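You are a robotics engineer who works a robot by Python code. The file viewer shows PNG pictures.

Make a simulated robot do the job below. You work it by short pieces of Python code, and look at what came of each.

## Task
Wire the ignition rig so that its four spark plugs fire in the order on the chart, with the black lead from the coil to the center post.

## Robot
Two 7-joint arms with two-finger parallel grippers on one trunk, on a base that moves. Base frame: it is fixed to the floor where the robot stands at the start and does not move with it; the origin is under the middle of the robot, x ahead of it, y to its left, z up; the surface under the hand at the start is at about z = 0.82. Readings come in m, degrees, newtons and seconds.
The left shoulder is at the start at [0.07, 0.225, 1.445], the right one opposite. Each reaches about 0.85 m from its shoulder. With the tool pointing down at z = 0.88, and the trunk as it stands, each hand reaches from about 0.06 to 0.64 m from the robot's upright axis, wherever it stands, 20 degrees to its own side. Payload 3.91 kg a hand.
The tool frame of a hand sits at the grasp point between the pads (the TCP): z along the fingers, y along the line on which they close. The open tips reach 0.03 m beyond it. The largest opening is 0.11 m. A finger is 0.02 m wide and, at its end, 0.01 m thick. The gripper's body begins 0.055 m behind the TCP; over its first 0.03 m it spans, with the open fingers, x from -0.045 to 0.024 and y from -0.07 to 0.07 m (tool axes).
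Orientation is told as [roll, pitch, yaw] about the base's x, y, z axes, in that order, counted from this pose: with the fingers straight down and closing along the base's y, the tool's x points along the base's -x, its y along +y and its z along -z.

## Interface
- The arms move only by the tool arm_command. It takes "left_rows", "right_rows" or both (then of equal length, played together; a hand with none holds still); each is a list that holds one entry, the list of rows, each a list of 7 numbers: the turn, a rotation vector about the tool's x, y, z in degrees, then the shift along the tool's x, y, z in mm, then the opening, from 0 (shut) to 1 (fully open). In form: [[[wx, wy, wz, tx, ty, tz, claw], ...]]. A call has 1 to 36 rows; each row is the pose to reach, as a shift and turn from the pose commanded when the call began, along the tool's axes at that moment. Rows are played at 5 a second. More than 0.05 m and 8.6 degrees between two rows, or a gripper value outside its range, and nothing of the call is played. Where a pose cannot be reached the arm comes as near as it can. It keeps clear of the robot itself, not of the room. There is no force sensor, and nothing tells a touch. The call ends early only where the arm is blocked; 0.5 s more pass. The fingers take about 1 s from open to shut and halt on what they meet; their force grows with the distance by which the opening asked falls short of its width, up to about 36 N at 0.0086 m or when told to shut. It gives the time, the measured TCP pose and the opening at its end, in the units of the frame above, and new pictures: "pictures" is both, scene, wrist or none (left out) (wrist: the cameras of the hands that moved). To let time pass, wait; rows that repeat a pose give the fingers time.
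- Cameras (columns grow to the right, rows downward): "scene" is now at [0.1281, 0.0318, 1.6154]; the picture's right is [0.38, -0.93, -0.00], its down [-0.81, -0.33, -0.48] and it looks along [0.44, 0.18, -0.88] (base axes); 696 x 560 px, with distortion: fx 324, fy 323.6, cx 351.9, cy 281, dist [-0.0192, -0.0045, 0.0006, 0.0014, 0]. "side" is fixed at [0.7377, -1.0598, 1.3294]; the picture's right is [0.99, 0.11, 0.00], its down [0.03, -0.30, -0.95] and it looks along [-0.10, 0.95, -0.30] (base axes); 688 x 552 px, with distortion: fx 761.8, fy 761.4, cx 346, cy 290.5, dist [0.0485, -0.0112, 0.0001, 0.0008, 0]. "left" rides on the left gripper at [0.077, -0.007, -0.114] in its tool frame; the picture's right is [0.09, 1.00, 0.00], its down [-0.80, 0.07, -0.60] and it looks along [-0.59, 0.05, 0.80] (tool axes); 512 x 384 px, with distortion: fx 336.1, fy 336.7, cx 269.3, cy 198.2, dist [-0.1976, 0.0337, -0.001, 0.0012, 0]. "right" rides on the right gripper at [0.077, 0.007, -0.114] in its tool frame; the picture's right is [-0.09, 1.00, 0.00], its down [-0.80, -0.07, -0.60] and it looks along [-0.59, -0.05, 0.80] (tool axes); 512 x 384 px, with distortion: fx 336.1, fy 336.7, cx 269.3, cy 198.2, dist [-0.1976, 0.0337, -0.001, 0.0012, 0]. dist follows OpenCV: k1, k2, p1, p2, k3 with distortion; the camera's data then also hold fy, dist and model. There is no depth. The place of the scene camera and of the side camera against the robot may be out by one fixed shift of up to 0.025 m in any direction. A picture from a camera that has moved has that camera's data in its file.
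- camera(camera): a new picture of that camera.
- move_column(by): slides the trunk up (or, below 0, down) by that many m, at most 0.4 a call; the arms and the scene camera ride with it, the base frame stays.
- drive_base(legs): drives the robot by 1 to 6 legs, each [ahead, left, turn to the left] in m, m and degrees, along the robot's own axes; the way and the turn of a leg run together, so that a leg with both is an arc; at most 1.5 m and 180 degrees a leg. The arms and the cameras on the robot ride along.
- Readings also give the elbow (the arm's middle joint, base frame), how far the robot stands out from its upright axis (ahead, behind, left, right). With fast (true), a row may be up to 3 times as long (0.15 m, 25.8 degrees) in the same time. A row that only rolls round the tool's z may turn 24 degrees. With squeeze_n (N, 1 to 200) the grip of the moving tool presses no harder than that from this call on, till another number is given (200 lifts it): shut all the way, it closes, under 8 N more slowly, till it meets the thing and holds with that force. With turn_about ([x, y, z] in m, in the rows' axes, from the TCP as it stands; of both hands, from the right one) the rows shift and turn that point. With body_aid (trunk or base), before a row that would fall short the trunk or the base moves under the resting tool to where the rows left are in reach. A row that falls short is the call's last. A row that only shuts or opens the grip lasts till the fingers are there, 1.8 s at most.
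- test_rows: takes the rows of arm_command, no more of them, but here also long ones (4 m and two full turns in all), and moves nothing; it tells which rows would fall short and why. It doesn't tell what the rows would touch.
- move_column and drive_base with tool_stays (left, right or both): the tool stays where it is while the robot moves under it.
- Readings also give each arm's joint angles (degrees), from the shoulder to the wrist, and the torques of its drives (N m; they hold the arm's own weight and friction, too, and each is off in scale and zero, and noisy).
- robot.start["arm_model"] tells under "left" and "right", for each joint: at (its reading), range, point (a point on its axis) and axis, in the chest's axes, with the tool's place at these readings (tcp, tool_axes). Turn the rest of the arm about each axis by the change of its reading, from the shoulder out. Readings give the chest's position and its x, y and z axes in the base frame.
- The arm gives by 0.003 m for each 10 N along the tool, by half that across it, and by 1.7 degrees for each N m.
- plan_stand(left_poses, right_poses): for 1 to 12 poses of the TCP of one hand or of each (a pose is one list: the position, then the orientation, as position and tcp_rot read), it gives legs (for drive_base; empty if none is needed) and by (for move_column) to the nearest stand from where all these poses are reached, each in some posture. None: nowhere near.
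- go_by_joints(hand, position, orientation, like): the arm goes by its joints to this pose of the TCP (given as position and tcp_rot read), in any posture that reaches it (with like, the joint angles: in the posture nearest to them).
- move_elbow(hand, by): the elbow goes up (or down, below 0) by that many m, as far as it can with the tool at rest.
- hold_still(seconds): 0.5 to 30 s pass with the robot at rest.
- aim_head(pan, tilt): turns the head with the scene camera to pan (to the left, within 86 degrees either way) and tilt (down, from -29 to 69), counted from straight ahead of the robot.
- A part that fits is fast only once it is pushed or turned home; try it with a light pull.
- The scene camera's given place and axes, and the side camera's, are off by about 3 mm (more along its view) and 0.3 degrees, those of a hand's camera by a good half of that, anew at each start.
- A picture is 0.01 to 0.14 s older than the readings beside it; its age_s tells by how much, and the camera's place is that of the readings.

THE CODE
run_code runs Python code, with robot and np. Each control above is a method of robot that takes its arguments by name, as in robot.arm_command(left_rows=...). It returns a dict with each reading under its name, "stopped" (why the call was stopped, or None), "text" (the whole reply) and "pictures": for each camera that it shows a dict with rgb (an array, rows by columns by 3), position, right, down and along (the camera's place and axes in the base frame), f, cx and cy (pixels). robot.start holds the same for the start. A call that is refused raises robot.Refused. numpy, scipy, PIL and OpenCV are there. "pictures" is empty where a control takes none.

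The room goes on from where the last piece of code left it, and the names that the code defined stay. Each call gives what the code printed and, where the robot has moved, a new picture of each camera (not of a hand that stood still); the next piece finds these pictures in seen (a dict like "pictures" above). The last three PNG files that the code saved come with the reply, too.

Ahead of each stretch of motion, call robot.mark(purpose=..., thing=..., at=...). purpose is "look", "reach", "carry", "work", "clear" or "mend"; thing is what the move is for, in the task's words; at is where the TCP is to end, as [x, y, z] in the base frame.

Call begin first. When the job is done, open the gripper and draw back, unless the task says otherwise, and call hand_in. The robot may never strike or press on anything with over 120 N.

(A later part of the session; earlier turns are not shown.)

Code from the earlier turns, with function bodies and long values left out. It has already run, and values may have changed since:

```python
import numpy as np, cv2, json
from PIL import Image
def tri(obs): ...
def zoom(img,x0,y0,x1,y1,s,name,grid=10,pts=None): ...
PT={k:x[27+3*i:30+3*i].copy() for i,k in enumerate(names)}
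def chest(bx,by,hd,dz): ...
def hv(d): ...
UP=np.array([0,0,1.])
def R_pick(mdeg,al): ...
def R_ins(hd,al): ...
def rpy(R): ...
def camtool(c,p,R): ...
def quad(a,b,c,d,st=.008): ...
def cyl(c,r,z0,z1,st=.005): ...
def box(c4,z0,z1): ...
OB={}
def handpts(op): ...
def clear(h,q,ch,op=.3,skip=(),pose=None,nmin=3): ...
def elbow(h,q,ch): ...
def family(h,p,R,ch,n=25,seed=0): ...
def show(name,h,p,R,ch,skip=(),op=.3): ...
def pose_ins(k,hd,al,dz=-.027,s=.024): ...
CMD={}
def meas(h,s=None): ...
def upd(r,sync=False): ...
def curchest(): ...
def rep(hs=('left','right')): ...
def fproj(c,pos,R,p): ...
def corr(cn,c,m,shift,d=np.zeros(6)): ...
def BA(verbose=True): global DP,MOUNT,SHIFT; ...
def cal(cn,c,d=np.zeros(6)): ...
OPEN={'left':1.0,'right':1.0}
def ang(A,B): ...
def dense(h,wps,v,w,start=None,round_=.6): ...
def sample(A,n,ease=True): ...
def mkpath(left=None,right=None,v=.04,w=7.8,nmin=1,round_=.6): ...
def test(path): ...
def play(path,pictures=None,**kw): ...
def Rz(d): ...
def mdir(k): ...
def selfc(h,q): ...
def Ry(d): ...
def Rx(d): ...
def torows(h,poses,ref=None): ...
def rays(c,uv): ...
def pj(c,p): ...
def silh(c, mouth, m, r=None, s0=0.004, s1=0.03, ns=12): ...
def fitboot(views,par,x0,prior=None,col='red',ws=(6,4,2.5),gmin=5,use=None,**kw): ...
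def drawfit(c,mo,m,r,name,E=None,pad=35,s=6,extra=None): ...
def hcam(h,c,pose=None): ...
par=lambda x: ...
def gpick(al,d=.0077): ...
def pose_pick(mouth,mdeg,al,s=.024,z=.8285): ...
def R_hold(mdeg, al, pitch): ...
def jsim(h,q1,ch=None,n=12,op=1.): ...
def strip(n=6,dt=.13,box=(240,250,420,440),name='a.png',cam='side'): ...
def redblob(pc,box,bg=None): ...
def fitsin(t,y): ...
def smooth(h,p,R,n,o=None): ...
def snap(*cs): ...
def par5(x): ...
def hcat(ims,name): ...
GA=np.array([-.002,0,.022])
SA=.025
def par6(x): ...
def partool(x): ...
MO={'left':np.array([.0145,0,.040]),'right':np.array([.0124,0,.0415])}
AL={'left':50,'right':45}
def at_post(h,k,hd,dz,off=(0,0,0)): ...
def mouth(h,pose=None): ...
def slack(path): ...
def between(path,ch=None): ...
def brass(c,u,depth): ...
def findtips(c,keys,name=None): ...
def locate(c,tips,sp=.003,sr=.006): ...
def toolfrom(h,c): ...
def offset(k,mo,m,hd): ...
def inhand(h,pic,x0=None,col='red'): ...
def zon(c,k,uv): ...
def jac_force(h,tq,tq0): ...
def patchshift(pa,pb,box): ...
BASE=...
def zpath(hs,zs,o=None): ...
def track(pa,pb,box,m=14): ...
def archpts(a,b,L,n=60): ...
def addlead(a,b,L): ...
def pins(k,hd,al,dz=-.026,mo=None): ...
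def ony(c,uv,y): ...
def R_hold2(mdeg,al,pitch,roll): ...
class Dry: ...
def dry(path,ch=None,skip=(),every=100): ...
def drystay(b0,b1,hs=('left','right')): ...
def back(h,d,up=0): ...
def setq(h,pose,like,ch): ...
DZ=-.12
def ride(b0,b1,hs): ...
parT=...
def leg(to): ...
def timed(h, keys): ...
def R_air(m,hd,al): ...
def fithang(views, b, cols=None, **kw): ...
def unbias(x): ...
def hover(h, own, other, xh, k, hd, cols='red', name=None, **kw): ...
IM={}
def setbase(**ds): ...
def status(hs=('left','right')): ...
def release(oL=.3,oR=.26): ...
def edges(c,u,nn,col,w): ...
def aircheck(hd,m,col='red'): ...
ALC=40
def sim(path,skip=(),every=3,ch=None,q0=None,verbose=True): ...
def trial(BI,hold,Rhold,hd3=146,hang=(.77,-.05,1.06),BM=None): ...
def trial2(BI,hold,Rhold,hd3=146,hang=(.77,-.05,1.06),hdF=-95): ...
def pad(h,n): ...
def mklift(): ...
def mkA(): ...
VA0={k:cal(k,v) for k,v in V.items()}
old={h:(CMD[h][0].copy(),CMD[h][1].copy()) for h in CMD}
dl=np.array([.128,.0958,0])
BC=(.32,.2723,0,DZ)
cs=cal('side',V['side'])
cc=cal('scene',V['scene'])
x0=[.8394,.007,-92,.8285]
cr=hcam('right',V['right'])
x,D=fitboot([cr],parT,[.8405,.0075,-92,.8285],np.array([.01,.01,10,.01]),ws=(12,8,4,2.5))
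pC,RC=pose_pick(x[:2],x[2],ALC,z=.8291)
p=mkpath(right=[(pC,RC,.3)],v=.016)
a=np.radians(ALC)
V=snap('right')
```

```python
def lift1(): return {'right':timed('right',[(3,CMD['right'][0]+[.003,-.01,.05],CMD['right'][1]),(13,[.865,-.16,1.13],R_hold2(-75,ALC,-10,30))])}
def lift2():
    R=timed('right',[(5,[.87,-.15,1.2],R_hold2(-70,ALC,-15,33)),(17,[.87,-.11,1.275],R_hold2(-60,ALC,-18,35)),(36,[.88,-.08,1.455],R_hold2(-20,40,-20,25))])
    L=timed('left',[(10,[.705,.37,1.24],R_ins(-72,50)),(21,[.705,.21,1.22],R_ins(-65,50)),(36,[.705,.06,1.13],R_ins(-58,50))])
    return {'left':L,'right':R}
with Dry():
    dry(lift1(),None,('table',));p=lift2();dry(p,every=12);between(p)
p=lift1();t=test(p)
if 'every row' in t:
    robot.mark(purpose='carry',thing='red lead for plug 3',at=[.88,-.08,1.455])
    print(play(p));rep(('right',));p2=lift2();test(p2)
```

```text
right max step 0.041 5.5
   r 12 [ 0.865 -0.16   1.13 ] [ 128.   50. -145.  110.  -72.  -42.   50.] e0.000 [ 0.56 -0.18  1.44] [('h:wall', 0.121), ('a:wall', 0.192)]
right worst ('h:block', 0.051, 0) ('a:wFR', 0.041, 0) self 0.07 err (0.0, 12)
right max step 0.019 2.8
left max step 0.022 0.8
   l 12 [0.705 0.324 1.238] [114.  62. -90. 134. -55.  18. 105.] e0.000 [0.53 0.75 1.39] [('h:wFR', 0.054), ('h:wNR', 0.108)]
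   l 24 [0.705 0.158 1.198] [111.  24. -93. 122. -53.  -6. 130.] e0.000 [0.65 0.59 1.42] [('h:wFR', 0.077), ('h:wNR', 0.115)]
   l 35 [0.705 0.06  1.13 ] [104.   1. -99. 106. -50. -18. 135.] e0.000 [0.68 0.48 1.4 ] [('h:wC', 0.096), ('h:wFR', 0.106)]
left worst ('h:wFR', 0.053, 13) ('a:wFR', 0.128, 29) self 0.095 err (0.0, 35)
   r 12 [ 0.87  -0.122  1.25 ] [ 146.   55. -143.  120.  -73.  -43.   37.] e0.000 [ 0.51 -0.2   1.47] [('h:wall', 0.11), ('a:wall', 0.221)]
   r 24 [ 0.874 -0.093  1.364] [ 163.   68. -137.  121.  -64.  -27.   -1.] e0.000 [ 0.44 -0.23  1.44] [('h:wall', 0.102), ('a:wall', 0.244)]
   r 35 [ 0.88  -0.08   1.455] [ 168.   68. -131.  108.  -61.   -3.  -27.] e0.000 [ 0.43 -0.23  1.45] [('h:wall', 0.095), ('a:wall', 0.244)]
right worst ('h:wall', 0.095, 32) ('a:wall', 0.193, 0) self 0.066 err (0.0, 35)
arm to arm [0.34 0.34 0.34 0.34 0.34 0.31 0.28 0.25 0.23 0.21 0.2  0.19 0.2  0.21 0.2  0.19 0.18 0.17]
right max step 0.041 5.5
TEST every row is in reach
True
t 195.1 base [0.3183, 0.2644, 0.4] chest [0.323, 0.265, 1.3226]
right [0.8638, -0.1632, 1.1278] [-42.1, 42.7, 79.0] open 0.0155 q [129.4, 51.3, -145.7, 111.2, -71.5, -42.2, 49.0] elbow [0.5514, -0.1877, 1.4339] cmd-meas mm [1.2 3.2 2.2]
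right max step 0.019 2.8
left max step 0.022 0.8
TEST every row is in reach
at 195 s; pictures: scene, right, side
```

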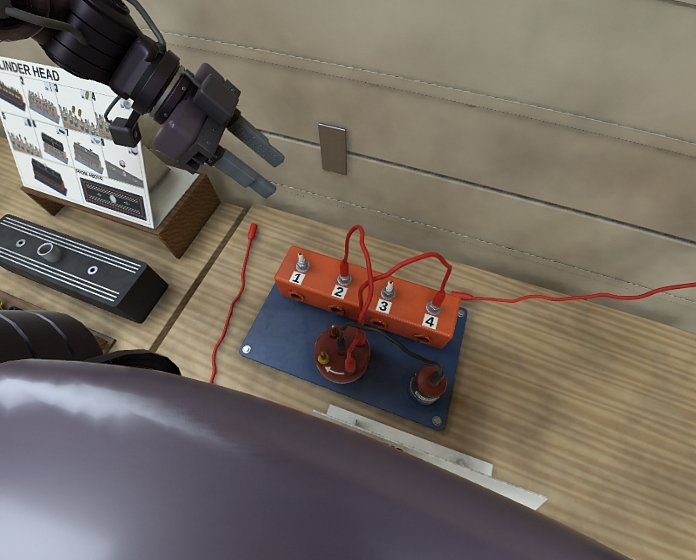

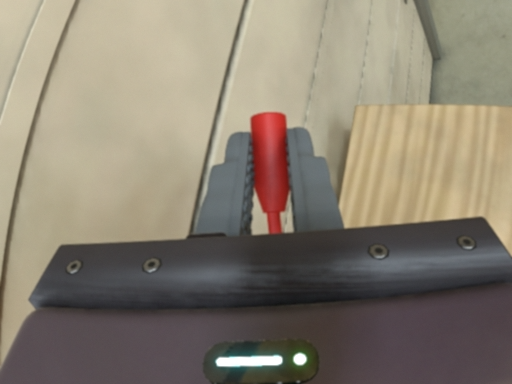

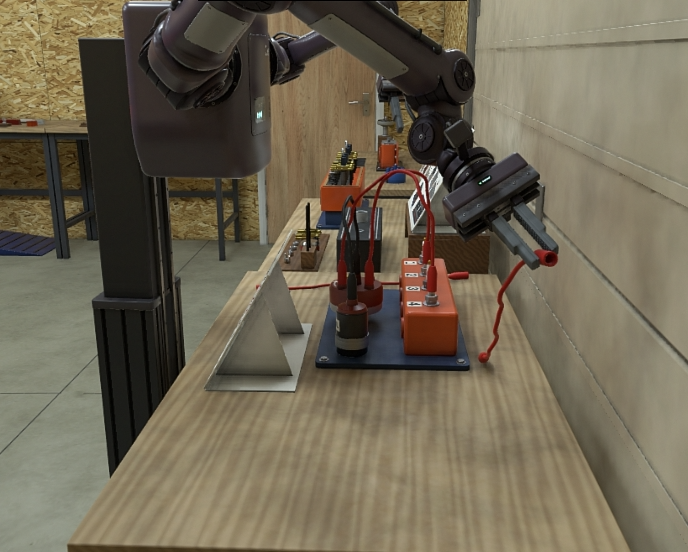

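```python
print(play(p2));rep()
import time
def swing(n=14,box=(330,180,560,360)):
    T=[];U=[]
    for i in range(n):
        r=robot.camera(camera='side');pc=r['pictures']['side'];T.append(r.get('time',0));U.append(pc['rgb'][box[1]:box[3],box[0]:box[2]]);time.sleep(.1)
    return T,U
strip(n=6,dt=.13,box=(380,130,520,340),name='a.png')
```

```text
True
t 203.7 base [0.3183, 0.2644, 0.4] chest [0.3234, 0.2619, 1.3213]
left [0.7021, 0.06, 1.1286] [0.1, -39.9, -58.4] open 0.0455 q [104.9, 1.4, -98.3, 107.8, -50.9, -18.3, 136.2] elbow [0.676, 0.4771, 1.3972] cmd-meas mm [2.9 0.  1.4]
right [0.8782, -0.0849, 1.4546] [-43.6, 53.8, 131.4] open 0.0155 q [151.1, 72.4, -108.4, 107.8, -68.9, -7.1, -29.5] elbow [0.4512, -0.241, 1.4136] cmd-meas mm [1.8 4.9 0.4]
at 205 s; pictures: scene, right, left, side, a.png
```

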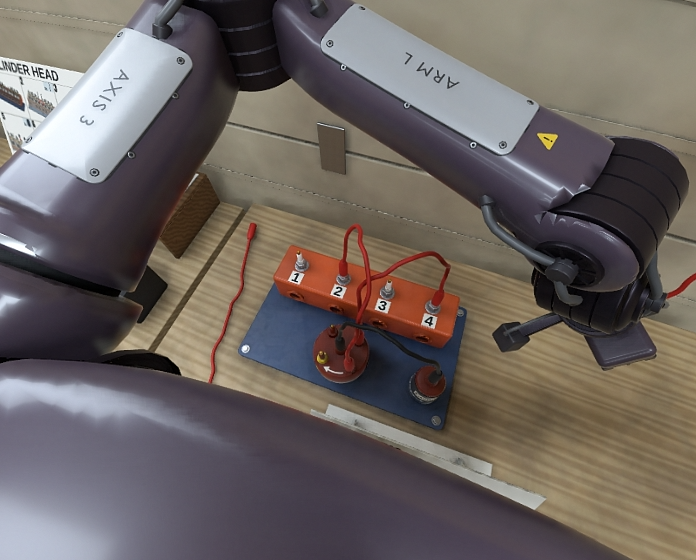

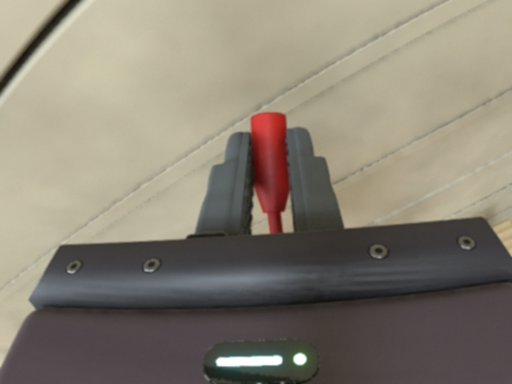

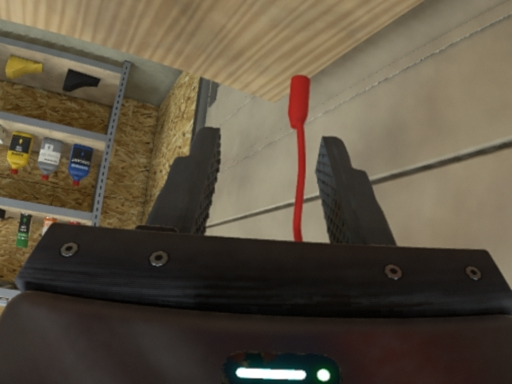

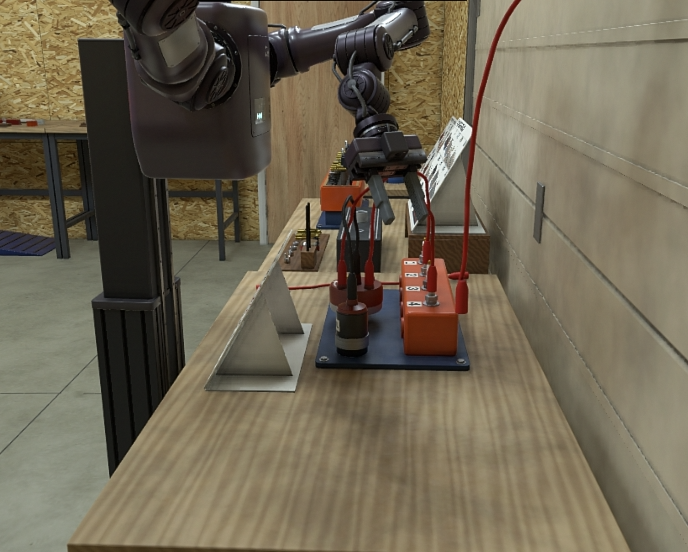

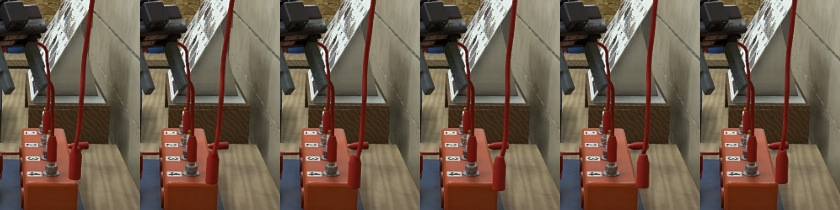

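```python
upd(robot.hold_still(seconds=3))
obs=[]
for i in range(8):
    V=snap('side','left');obs.append((redblob(V['left'],(230,40,360,135))[0],V));time.sleep(.1)
print(np.round([o[0] for o in obs],1))
cs=cal('side',V['side']);cl=hcam('left',V['left'])
hcat([zoom(cs['rgb'],430,260,500,330,8,None),zoom(cl['rgb'],260,50,340,140,6,None)],'a.png')
```

```text
[[284.7 102.2]
 [284.8 102.3]
 [284.7 102.3]
 [284.7 102.2]
 [284.7 102.2]
 [284.8 102.4]
 [284.7 102.3]
 [284.7 103.1]]
at 210 s; pictures: scene, side, a.png
```

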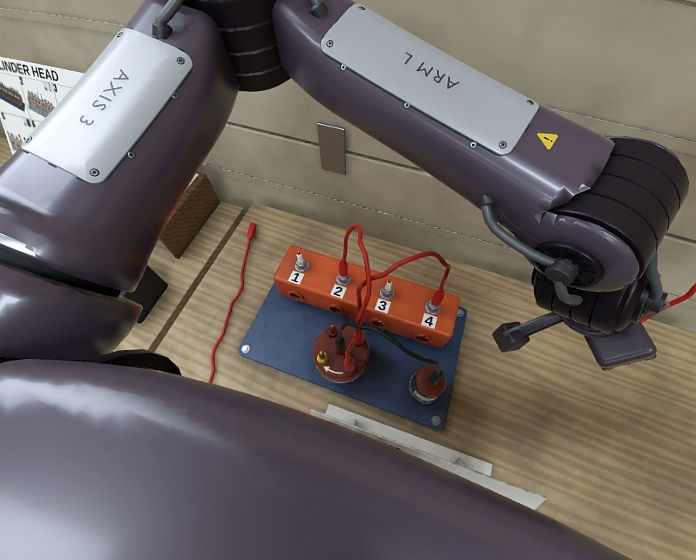

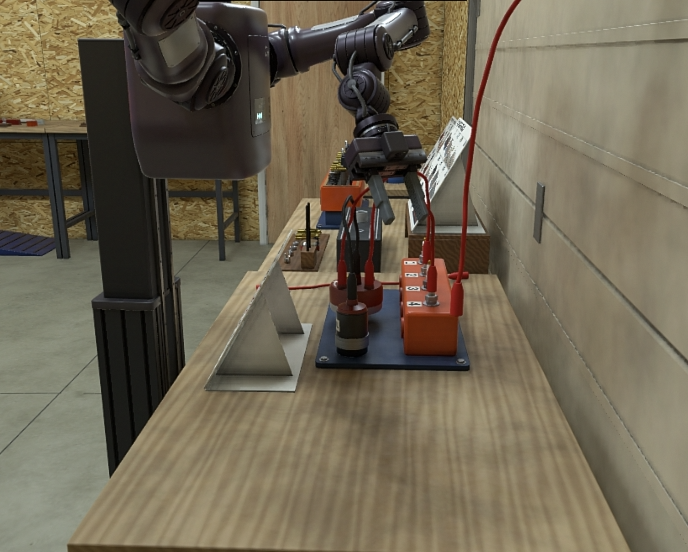

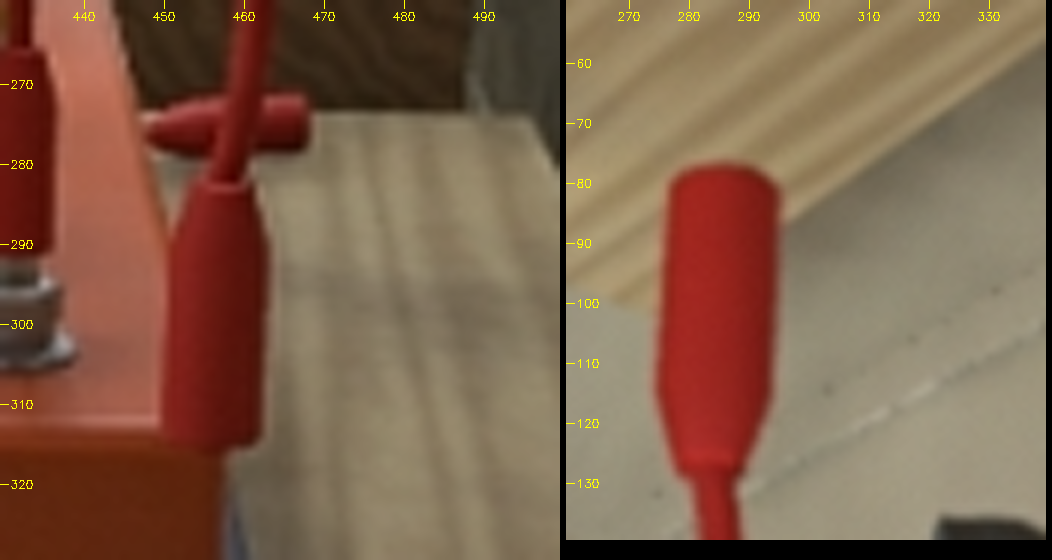

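```python
b=tri([(cs,(456,314.3)),(cl,(286,81.5))]);print(b)
b=b[0] if isinstance(b,tuple) else b
nk=tri([(cs,(457.7,282.5)),(cl,(283.8,128))]);print(nk)
xh=fithang([cs,cl],b)
hcat([drawfit(c,*par5(xh),None,pad=25,s=6) for c in(cs,cl)],'a.png')
mo,m,_=par5(xh);print(mo,m)
for hd in(-50,-58,-65):
    Rl=R_air(m,hd,50);pg=mo-m*SA-Rl@GA
    with Dry():
        dry(mkpath(left=[(pg-hv(hd)*.04+UP*.008,Rl,.42),(pg,Rl,.42)],v=.025))
```

```text
(array([ 0.7871, -0.044 ,  0.993 ]), [array([ 1.1, -0.7]), array([-1.5, -1.5])])
(array([ 0.7874, -0.0443,  1.0395]), [array([ 1.1, -0.9]), array([-1.4, -1.7])])
hang [ 0.7891 -0.0448  0.9937  0.0015  0.0114 -2.8246  0.37    0.2643  0.1662] [31, 31]
[ 0.7891 -0.0448  0.9937] [ 0.0015  0.0114 -0.9999]
   l 7 [ 0.779 -0.033  1.034] [  93.  -20. -109.   71.  -42.  -17.  129.] e0.000 [0.66 0.37 1.33] [('a:wFR', 0.098), ('a:wNR', 0.114)]
left worst ('h:wC', 0.092, 1) ('a:wFR', 0.098, 7) self 0.108 err (0.0, 7)
   l 7 [ 0.781 -0.032  1.034] [  93.  -17. -109.   72.  -38.  -12.  120.] e0.000 [0.67 0.38 1.33] [('a:wFR', 0.092), ('a:wNR', 0.112)]
left worst ('h:wC', 0.092, 1) ('a:wFR', 0.092, 5) self 0.106 err (0.0, 7)
   l 7 [ 0.782 -0.031  1.034] [  93.  -15. -110.   71.  -35.   -7.  113.] e0.000 [0.67 0.39 1.33] [('a:wFR', 0.087), ('a:wNR', 0.111)]
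left worst ('h:wC', 0.092, 1) ('a:wFR', 0.086, 6) self 0.104 err (0.0, 7)
at 210 s; pictures: a.png
```

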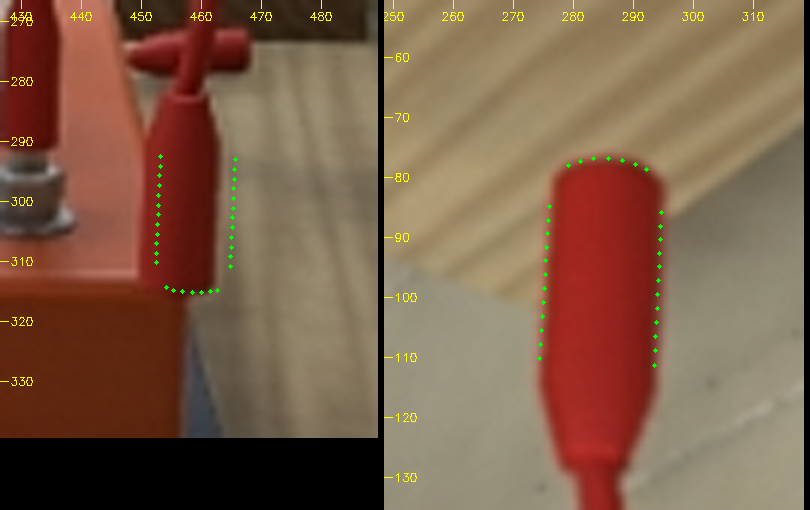

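```python
hd=-58;Rl=R_air(m,hd,50);pg=mo-m*SA-Rl@GA
p=mkpath(left=[(pg-hv(hd)*.04+UP*.008,Rl,.42),(pg,Rl,.42)],v=.022);t=test(p)
if 'every row' in t:
    robot.mark(purpose='reach',thing='free boot of the red lead',at=[float(v) for v in pg])
    print(play(p));rep();d=aircheck(hd,m)
```

```text
TEST every row is in reach
True
t 212.3 base [0.3183, 0.2644, 0.4] chest [0.3238, 0.2615, 1.3232]
left [0.779, -0.033, 1.0335] [0.6, -39.5, -58.5] open 0.0455 q [92.8, -17.2, -109.2, 72.6, -38.2, -13.4, 120.7] elbow [0.6682, 0.3857, 1.3306] cmd-meas mm [1.7 1.  0.9]
right [0.878, -0.0847, 1.455] [-43.6, 53.8, 131.3] open 0.0155 q [151.1, 72.4, -108.4, 108.1, -68.9, -7.2, -29.3] elbow [0.4509, -0.2405, 1.4135] cmd-meas mm [2.  4.7 0. ]
fit [ 0.7873 -0.0436  0.9954  0.0023  0.0117] n [31] med res px 0.1
boot minus wanted, mm: depth -2.0 lat -0.8 z 1.7
at 212 s; pictures: scene, left, side, a.png
```

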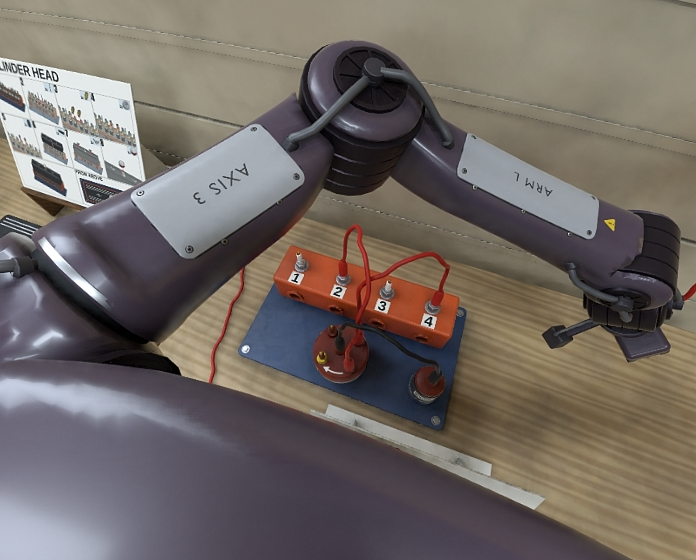

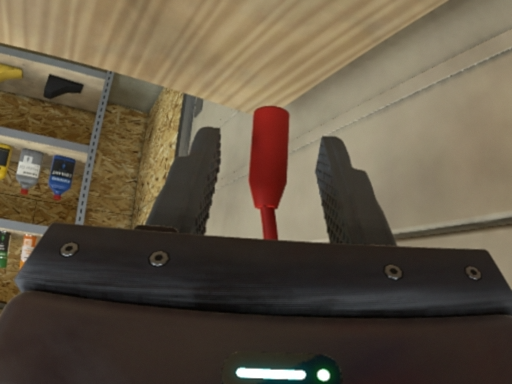

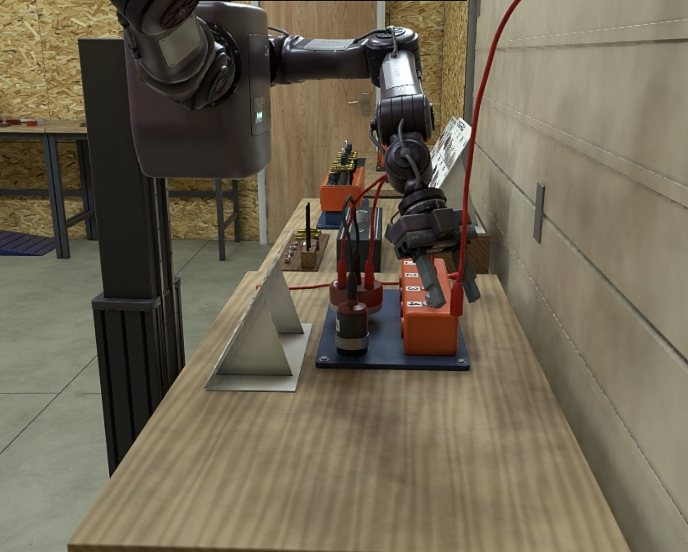

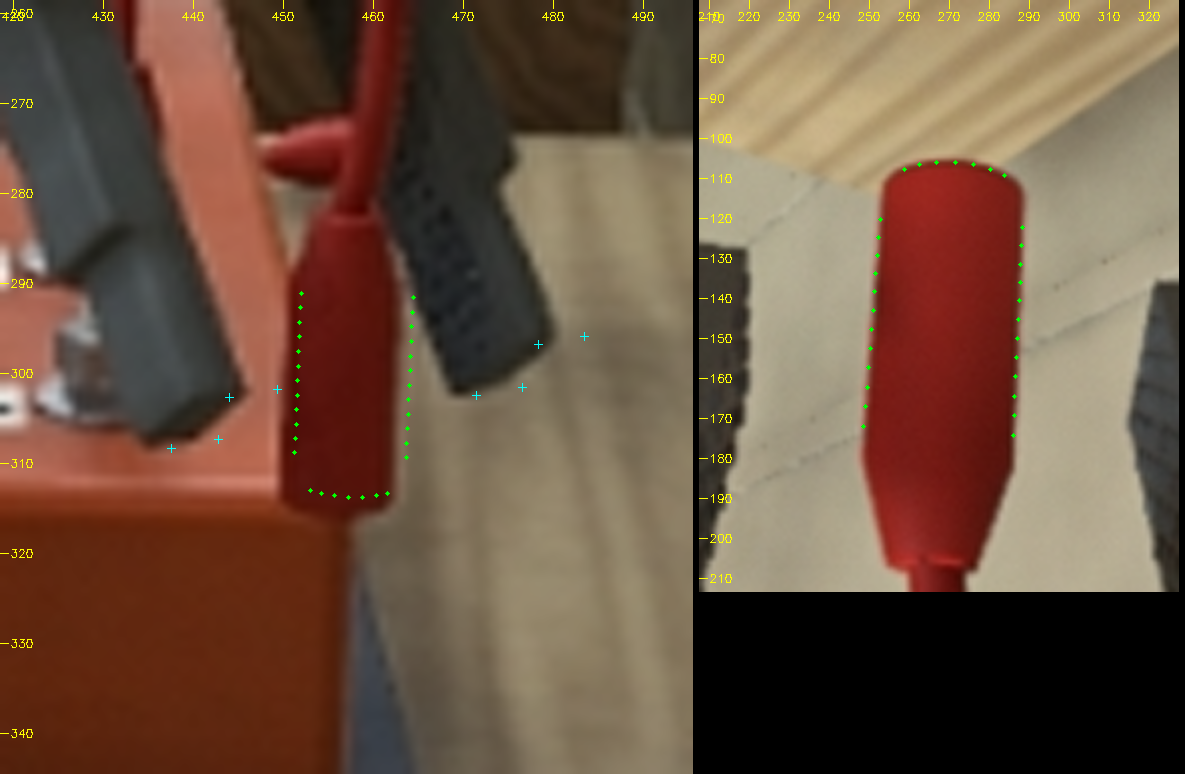

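```python
print(play({'left':[(*CMD['left'],0.0)]}));rep(('left',))
AL['left']=50;MO['left']=np.array([.0137,0,.0405])
V=snap('left','right');xl=inhand('left',V['left']);xr=inhand('right',V['right']);print(unbias(xl),unbias(xr))
hdF=-95;hd3=146
def mkB():
    hl=at_post('left','FL',hdF,.02);hr=at_post('right','p3',hd3,.02)
    return mkpath(left=[(np.array([.74,.09,1.17]),R_ins(-62,50)),(np.array([.70,.28,1.245]),R_ins(-78,50)),(np.array([.665,.46,1.21]),R_ins(-92,50)),(hl[0]+[.002,.02,.06],hl[1]),hl],
             right=[(np.array([.84,-.03,1.32]),R_hold2(-25,ALC,20,15)),(np.array([.795,.13,1.25]),R_hold(-33,ALC,65)),(np.array([.775,.29,1.21]),R_ins(hd3,ALC)),(hr[0]+[.003,.005,.07],hr[1]),hr],v=.032,w=6.5)
with Dry():
    OPEN['left']=OPEN['right']=.15
    pB=mkB();dry(pB,every=3);between(pB);slack(pB)
pB=mkB();test(pB)
```

```text
True
t 215.6 base [0.3183, 0.2644, 0.4] chest [0.3237, 0.2613, 1.3232]
left [0.7786, -0.0321, 1.0337] [0.6, -39.4, -58.4] open 0.0163 q [92.8, -17.3, -109.1, 72.4, -38.3, -13.2, 120.6] elbow [0.6701, 0.3824, 1.3324] cmd-meas mm [2.1 0.1 0.7]
fit [ 0.0151 -0.0009  0.0387 49.8773 -0.0104] n [23] med res px 0.09
fit [ 0.0128  0.0004  0.0401 39.99    0.0192] n [23] med res px 0.09
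[ 0.0147 -0.0009  0.0396] [0.0124 0.0004 0.0411]
   l 3 [0.759 0.034 1.108] [ 102.   -1. -103.   94.  -44.  -13.  124.] e0.000 [0.68 0.46 1.38] [('h:wFR', 0.09), ('h:wC', 0.114)]
   l 6 [0.738 0.099 1.172] [108.  13. -97. 109. -48.  -7. 126.] e0.000 [0.67 0.53 1.42] [('h:wFR', 0.065), ('h:wC', 0.125)]
   l 9 [0.72  0.184 1.207] [112.  32. -95. 122. -49.   3. 118.] e0.000 [0.63 0.63 1.42] [('h:wFR', 0.079), ('h:wNR', 0.106)]
   l 12 [0.702 0.27  1.239] [116.  52. -93. 130. -51.  18. 106.] e0.000 [0.57 0.71 1.41] [('h:wFR', 0.062), ('h:wNR', 0.116)]
   l 15 [0.685 0.36  1.23 ] [117.  71. -95. 134. -56.  31.  86.] e0.000 [0.49 0.76 1.38] [('h:wFR', 0.063), ('h:wNR', 0.069)]
   l 18 [0.667 0.446 1.209] [118.  85. -98. 132. -68.  40.  61.] e0.000 [0.43 0.78 1.35] [('h:wNR', 0.047), ('h:wFR', 0.114)]
   l 21 [0.648 0.45  1.129] [ 110.   89. -106.  134.  -62.   31.   51.] e0.000 [0.41 0.78 1.33] [('h:wNR', 0.035), ('h:wFR', 0.086)]
   l 24 [0.633 0.433 1.038] [  99.   85. -117.  132.  -49.   19.   43.] e0.000 [0.43 0.78 1.32] [('h:wC', 0.035), ('h:wNR', 0.036)]
   l 26 [0.632 0.421 1.001] [  94.   80. -121.  129.  -42.   15.   41.] e0.000 [0.46 0.78 1.32] [('h:C', 0.014), ('h:wC', 0.018)]
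left worst ('h:C', 0.014, 26) ('a:wNR', 0.09, 26) self 0.095 err (0.0, 26)
   r 3 [ 0.86  -0.055  1.388] [ 148.   62. -110.  104.  -80.    4.  -19.] e0.000 [ 0.48 -0.22  1.45] [('h:wall', 0.111), ('a:wall', 0.223)]
   r 6 [ 0.842 -0.031  1.328] [ 148.   53. -121.  101.  -82.   19.  -13.] e0.000 [ 0.5  -0.2   1.48] [('h:wall', 0.132), ('a:wall', 0.19)]
   r 9 [0.823 0.029 1.294] [ 144.   40. -125.   94.  -82.   38.  -10.] e0.000 [ 0.54 -0.15  1.51] [('h:wall', 0.101), ('a:wall', 0.148)]
   r 12 [0.805 0.095 1.265] [ 138.   27. -128.   85.  -82.   58.  -10.] e0.000 [ 0.58 -0.09  1.52] [('h:wall', 0.078), ('a:wall', 0.104)]
   r 15 [0.79  0.172 1.239] [ 129.   16. -127.   77.  -81.   73.   -8.] e0.000 [ 0.62 -0.03  1.5 ] [('h:wall', 0.069), ('a:wall', 0.069)]
   r 18 [0.779 0.262 1.217] [ 117.    9. -119.   68.  -78.   80.   -1.] e0.000 [0.66 0.01 1.45] [('a:wall', 0.047), ('h:wFR', 0.062)]
   r 21 [0.772 0.311 1.149] [ 104.    5. -112.   62.  -75.   72.    4.] e0.000 [0.68 0.03 1.39] [('h:wFR', 0.036), ('a:wall', 0.043)]
   r 24 [0.768 0.329 1.059] [  93.    1. -113.   57.  -69.   65.    4.] e0.000 [0.69 0.05 1.33] [('h:wFR', 0.02), ('a:wall', 0.047)]
   r 26 [0.766 0.326 1.02 ] [  89.    0. -116.   54.  -66.   64.    3.] e0.000 [0.69 0.05 1.31] [('h:wFR', 0.014), ('h:p3', 0.026)]
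right worst ('h:wFR', 0.014, 26) ('a:wall', 0.042, 20) self 0.099 err (0.0, 26)
arm to arm [0.22 0.2  0.17 0.16 0.16 0.16 0.15 0.16 0.16 0.16 0.13 0.12 0.11 0.11]
neck distance [0.39 0.35 0.31 0.27 0.24 0.21 0.19 0.18 0.17 0.17 0.16 0.16 0.17 0.17 0.18 0.18 0.18 0.18 0.18 0.17 0.16 0.16 0.15 0.15 0.14 0.14 0.14]
TEST every row is in reach
at 216 s; pictures: scene, left, side
```

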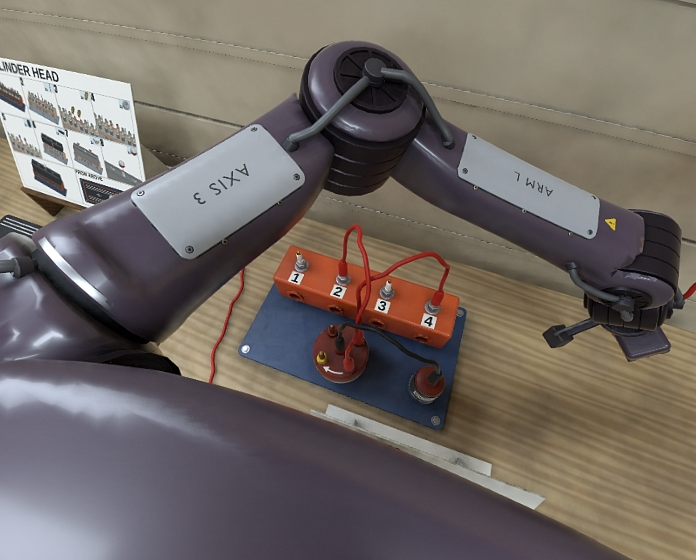

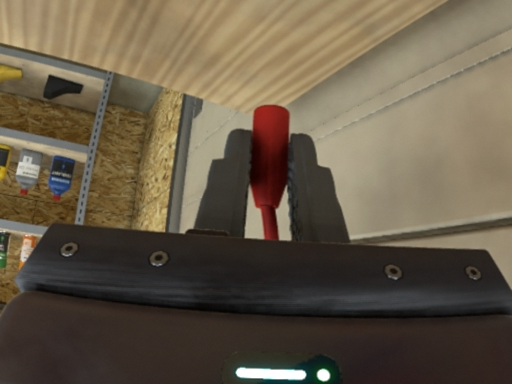

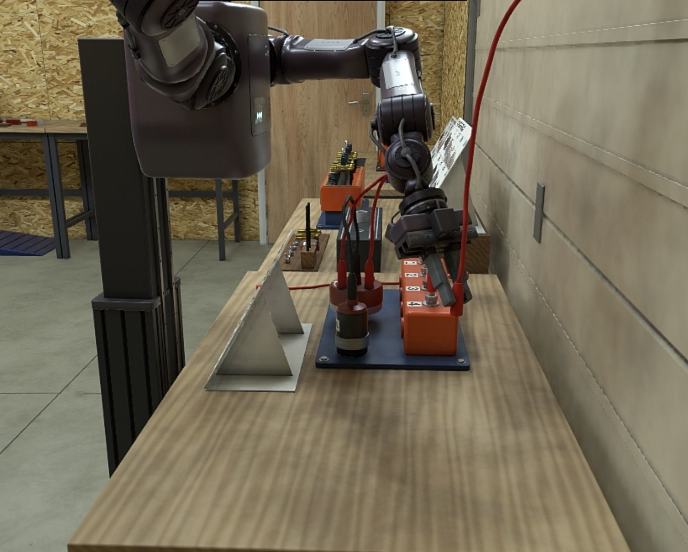

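```python
cc=cal('scene',seen['scene']);cs=cal('side',seen['side'])
W=np.vstack([OB['wFR'][::3],OB['wNR'][::3],OB['wC'][::3]])
hcat([zoom(cc['rgb'],300,210,470,400,4,None,20,pj(cc,W)),zoom(VA0['scene']['rgb'],280,140,440,320,4,None,20,pj(VA0['scene'],W))],'a.png')
zoom(VA0['side']['rgb'],320,150,470,330,4,'b.png',20,pj(VA0['side'],W));
```

```text
at 216 s; pictures: a.png, b.png
```

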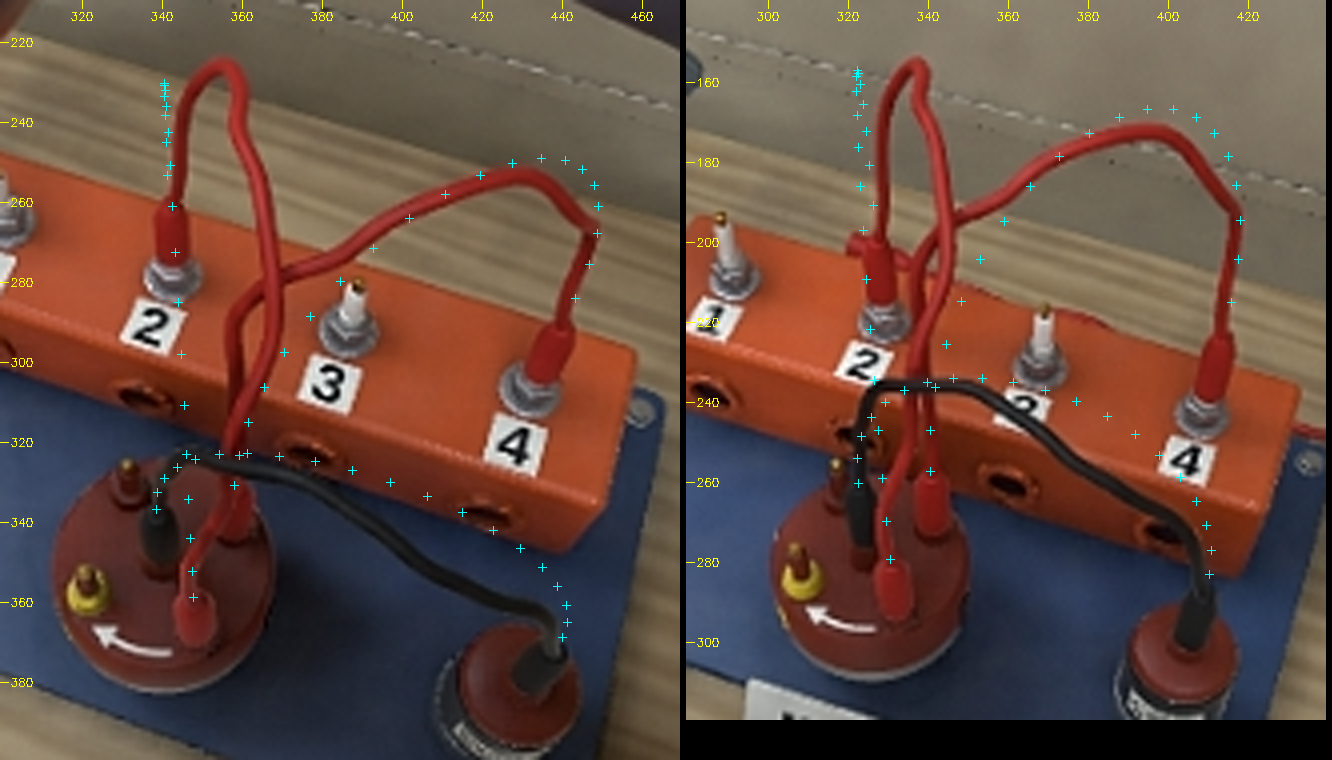

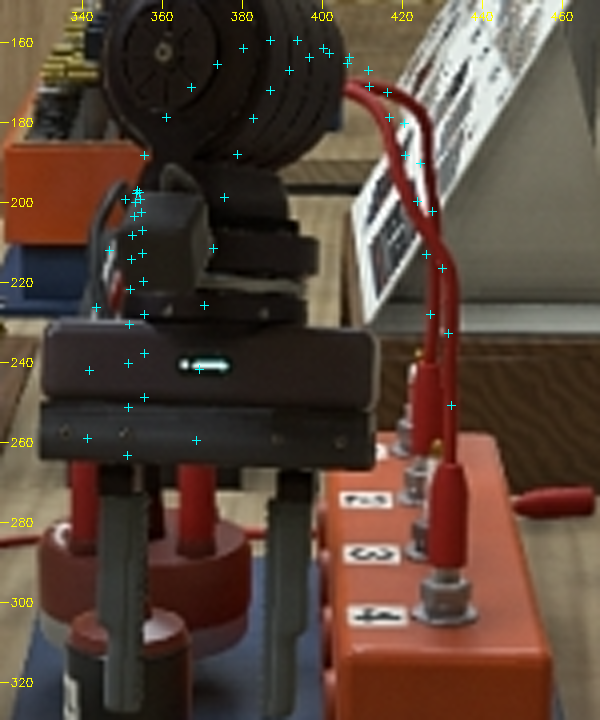

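```python
MO['left']=np.array([.0143,0,.040]);MO['right']=np.array([.0128,0,.0405])
pB=mkB()
robot.mark(purpose='carry',thing='red lead, post after yellow to plug 3',at=[float(v) for v in pB['left'][-1][0]])
print(play(pB));rep()
V=snap('left','right','scene','side')
cl=hcam('left',V['left']);cr=hcam('right',V['right'])
hcat([zoom(c['rgb'],0,0,512,250,1.5,None,50,pj(c,np.array([PT[k] for k in('Y','FL','p1','p3')]))) for c in(cl,cr)],'a.png')
```

```text
True
t 222.1 base [0.3183, 0.2644, 0.4] chest [0.3234, 0.2666, 1.3258]
left [0.632, 0.4202, 1.0001] [0.1, -40.0, -95.1] open 0.0163 q [87.6, 79.7, -114.4, 130.5, -42.7, 12.7, 41.2] elbow [0.457, 0.7804, 1.3137] cmd-meas mm [-0.5  0.1  0.9]
right [0.7672, 0.3219, 1.0212] [-0.2, -50.2, 146.0] open 0.0155 q [91.0, 3.8, -117.1, 60.3, -59.9, 63.8, 8.0] elbow [0.6894, 0.0381, 1.3231] cmd-meas mm [-0.2  3.7 -0.6]
at 222 s; pictures: scene, right, left, side, a.png
```

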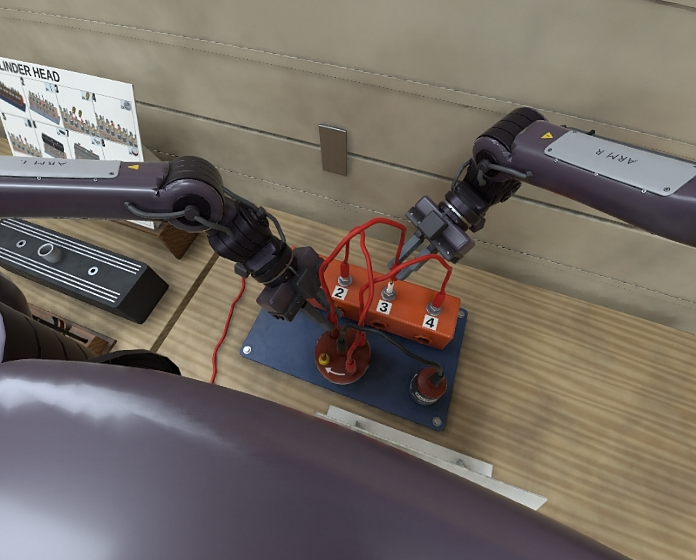

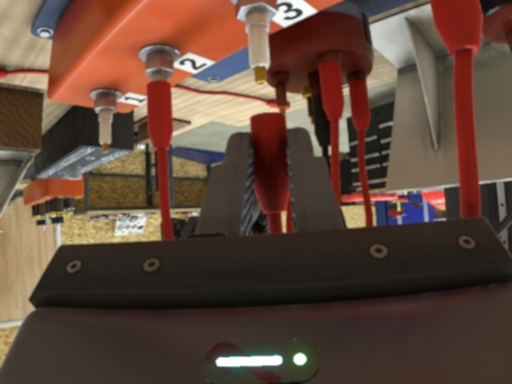

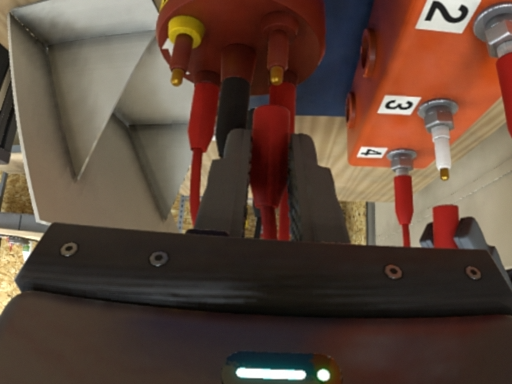

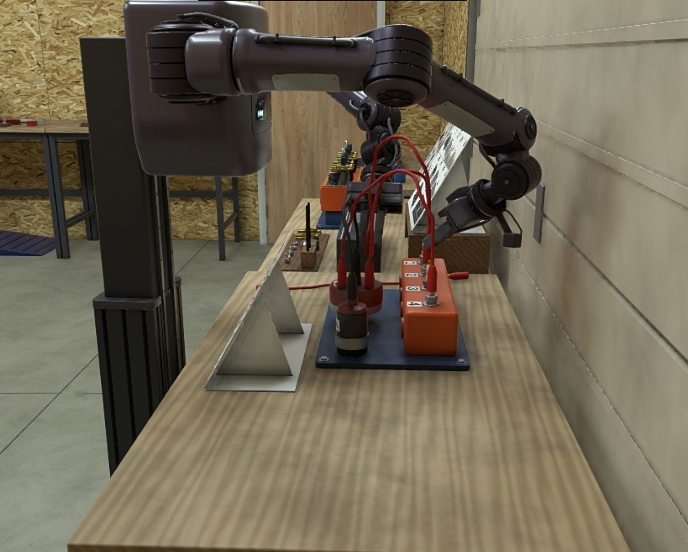

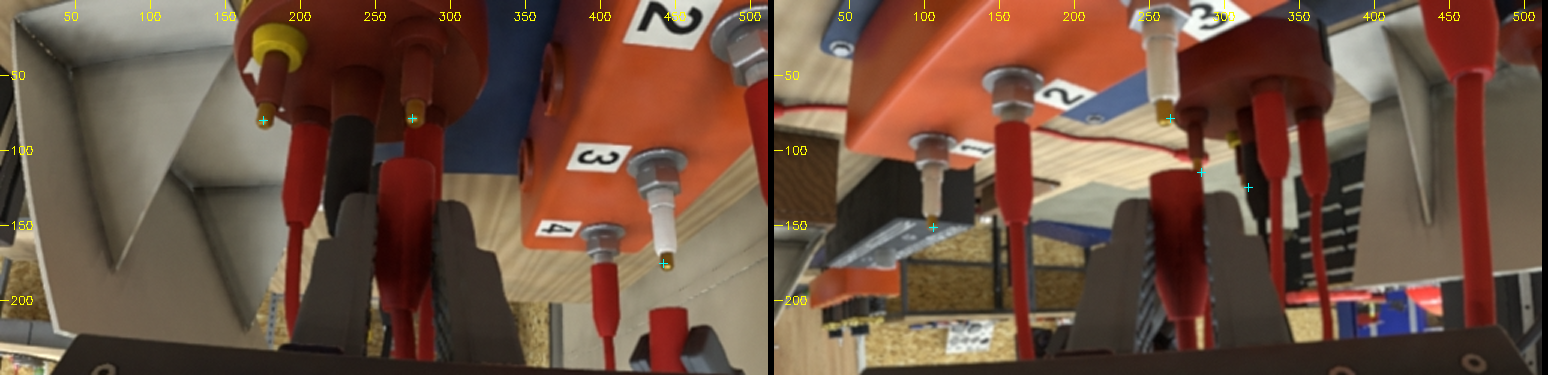

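```python
tl=findtips(cl,['Y','FL','p3']);tr=findtips(cr,['p1','p3','FL'])
hcat([zoom(cl['rgb'],160,50,310,120,4,None,20,np.array([tl[k] for k in('Y','FL')])),zoom(cl['rgb'],410,150,490,250,4,None,20,np.array([tl['p3']]))],'a.png')
hcat([zoom(cr['rgb'],240,55,300,125,7,None,10,np.array([tr[k] for k in tr])),zoom(cr['rgb'],85,125,125,165,7,None,10,np.array([tr[k] for k in tr]))],'b.png')
cl2=locate(cl,tl);cr2=locate(cr,tr)
dL=hover('left',cl2,None,xl,'FL',hdF);dR=hover('right',cr2,cl2,xr,'p3',hd3);print(dL,dR)
Image.fromarray(IM['right']).save('c.png')
```

```text
Y [175.2  80.2] [176.9  76.2] area 1.53
  FL [274.8  78.7] [276.   75.1] area 1.96
  p3 [442.1 175.4] [444.1 173.6] area 1.17
  p1 [106.1 151.2] [104.8 147.1] area 0.82
  p3 [263.9  78.7] [260.5  74.6] area 1.32
  FL [284.2 114.3] [281.7 108.4] area 0.94
locate [-0.1 -1.2  1.4] [-0.    0.22 -0.12] sd [1.1 0.8 1.1] {'Y': [-0.3, 0.2], 'FL': [0.5, -0.1], 'p3': [-0.1, -0.1]}
locate [ 1.1 -2.   0.3] [0.28 1.   0.06] sd [1.1 0.7 1.2] {'p1': [-0.0, 0.0], 'p3': [-0.0, -0.5], 'FL': [0.1, 0.5]}
FL mouth-tip mm: xyz [-1.6 -1.1 21.5] depth 1.2 lat -1.5 tilt deg depth -0.1 lat -0.8
p3 mouth-tip mm: xyz [-0.1 -2.2 23. ] depth -1.2 lat 1.9 tilt deg depth 1.0 lat 1.4
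fit [ 0.0004  0.0006 -0.0313] n [23] med res px 0.1
p3 mouth-tip mm: xyz [-0.2 -2.1 23.2] depth -1.1 lat 1.9 tilt deg depth -0.8 lat 1.4
[-0.0016 -0.0011  0.0215] [-0.0002 -0.0021  0.0232]
at 222 s; pictures: a.png, b.png, c.png
```

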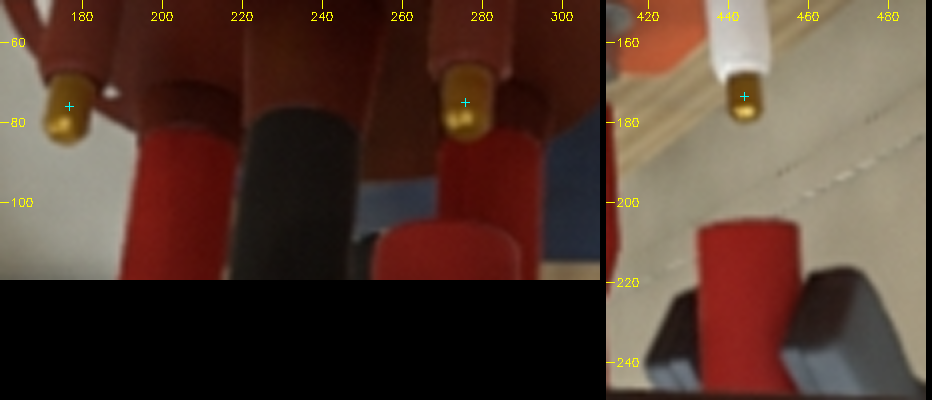

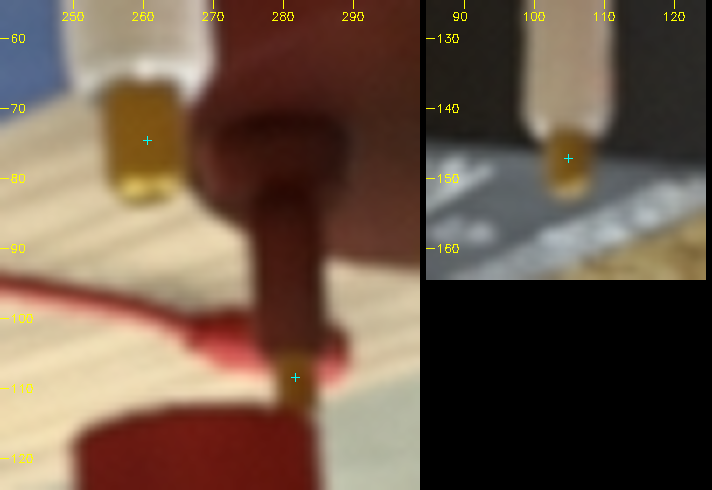

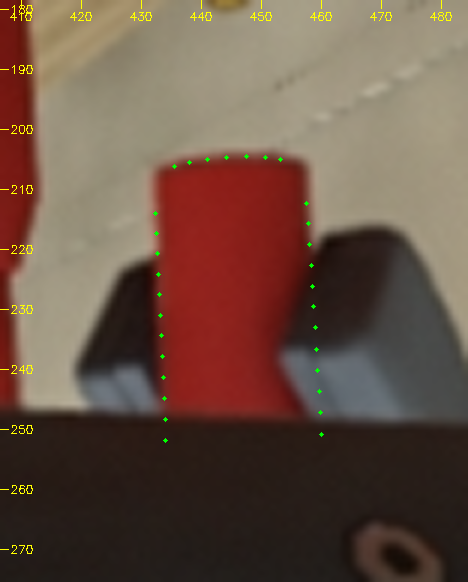

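```python
hs=['left','right']
setbase(left=dL,right=dR)
robot.mark(purpose='work',thing='red lead on the post after yellow and plug 3',at=[float(v) for v in BASE['left'][0]+UP*-.027])
print(play(zpath(hs,[.015,.009,.004,-.001,-.007,-.013,-.019,-.024,-.028,-.031,-.034])));status();rep()
```

```text
True
left mouth z by readings -25.2 mm force [ 0.2  2.4 23.4] open 0.0163
right mouth z by readings -28.2 mm force [ 0.9 -1.1 17.6] open 0.0155
t 224.7 base [0.3183, 0.2644, 0.4] chest [0.3199, 0.2673, 1.3272]
left [0.6328, 0.4205, 0.9534] [0.7, -40.8, -95.6] open 0.0163 q [83.3, 74.7, -120.1, 123.8, -34.3, 11.7, 36.0] elbow [0.4801, 0.7756, 1.3063] cmd-meas mm [ 0.2  0.9 -7.8]
right [0.7667, 0.3268, 0.9698] [-0.7, -50.8, 146.5] open 0.0155 q [85.3, -1.1, -122.6, 51.4, -55.4, 66.4, 6.0] elbow [0.6869, 0.0649, 1.2908] cmd-meas mm [ 0.5  1.  -6.3]
at 225 s; pictures: scene, right, left, side
```

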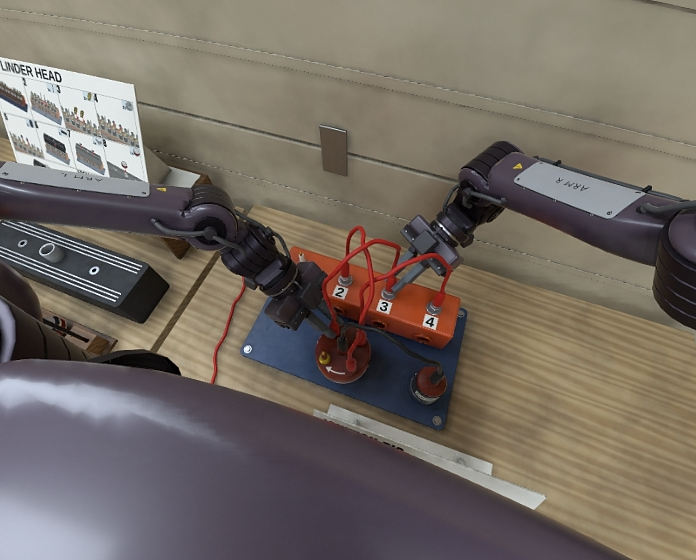

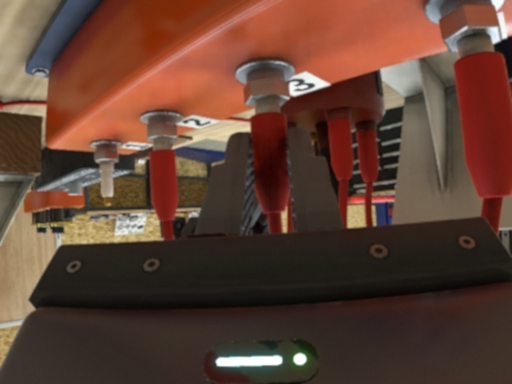

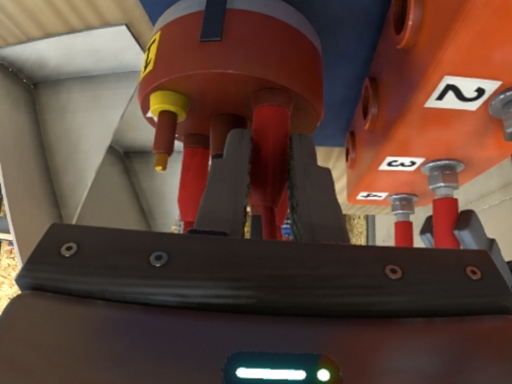

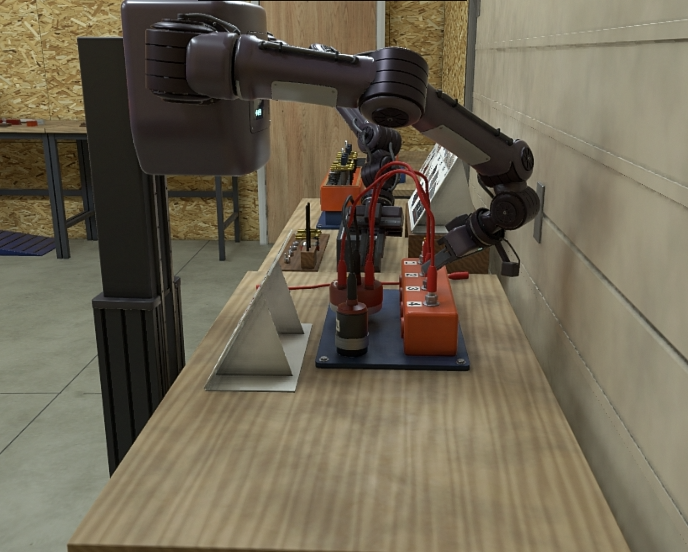

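```python
A0=snap('left','right')
print(play(zpath(hs,[-.029,-.024,-.0215])));status()
A1=snap('left','right')
hcat([zoom(A0['left']['rgb'],220,60,330,170,3,None,20),zoom(A1['left']['rgb'],220,60,330,170,3,None,20),zoom(A0['right']['rgb'],220,50,320,160,3,None,20),zoom(A1['right']['rgb'],220,50,320,160,3,None,20)],'a.png')
```

```text
True
left mouth z by readings -24.9 mm force [  2.6  -7.8 -14.9] open 0.0163
right mouth z by readings -27.8 mm force [ -1.4   2.5 -10.8] open 0.0155
at 226 s; pictures: scene, side, a.png
```

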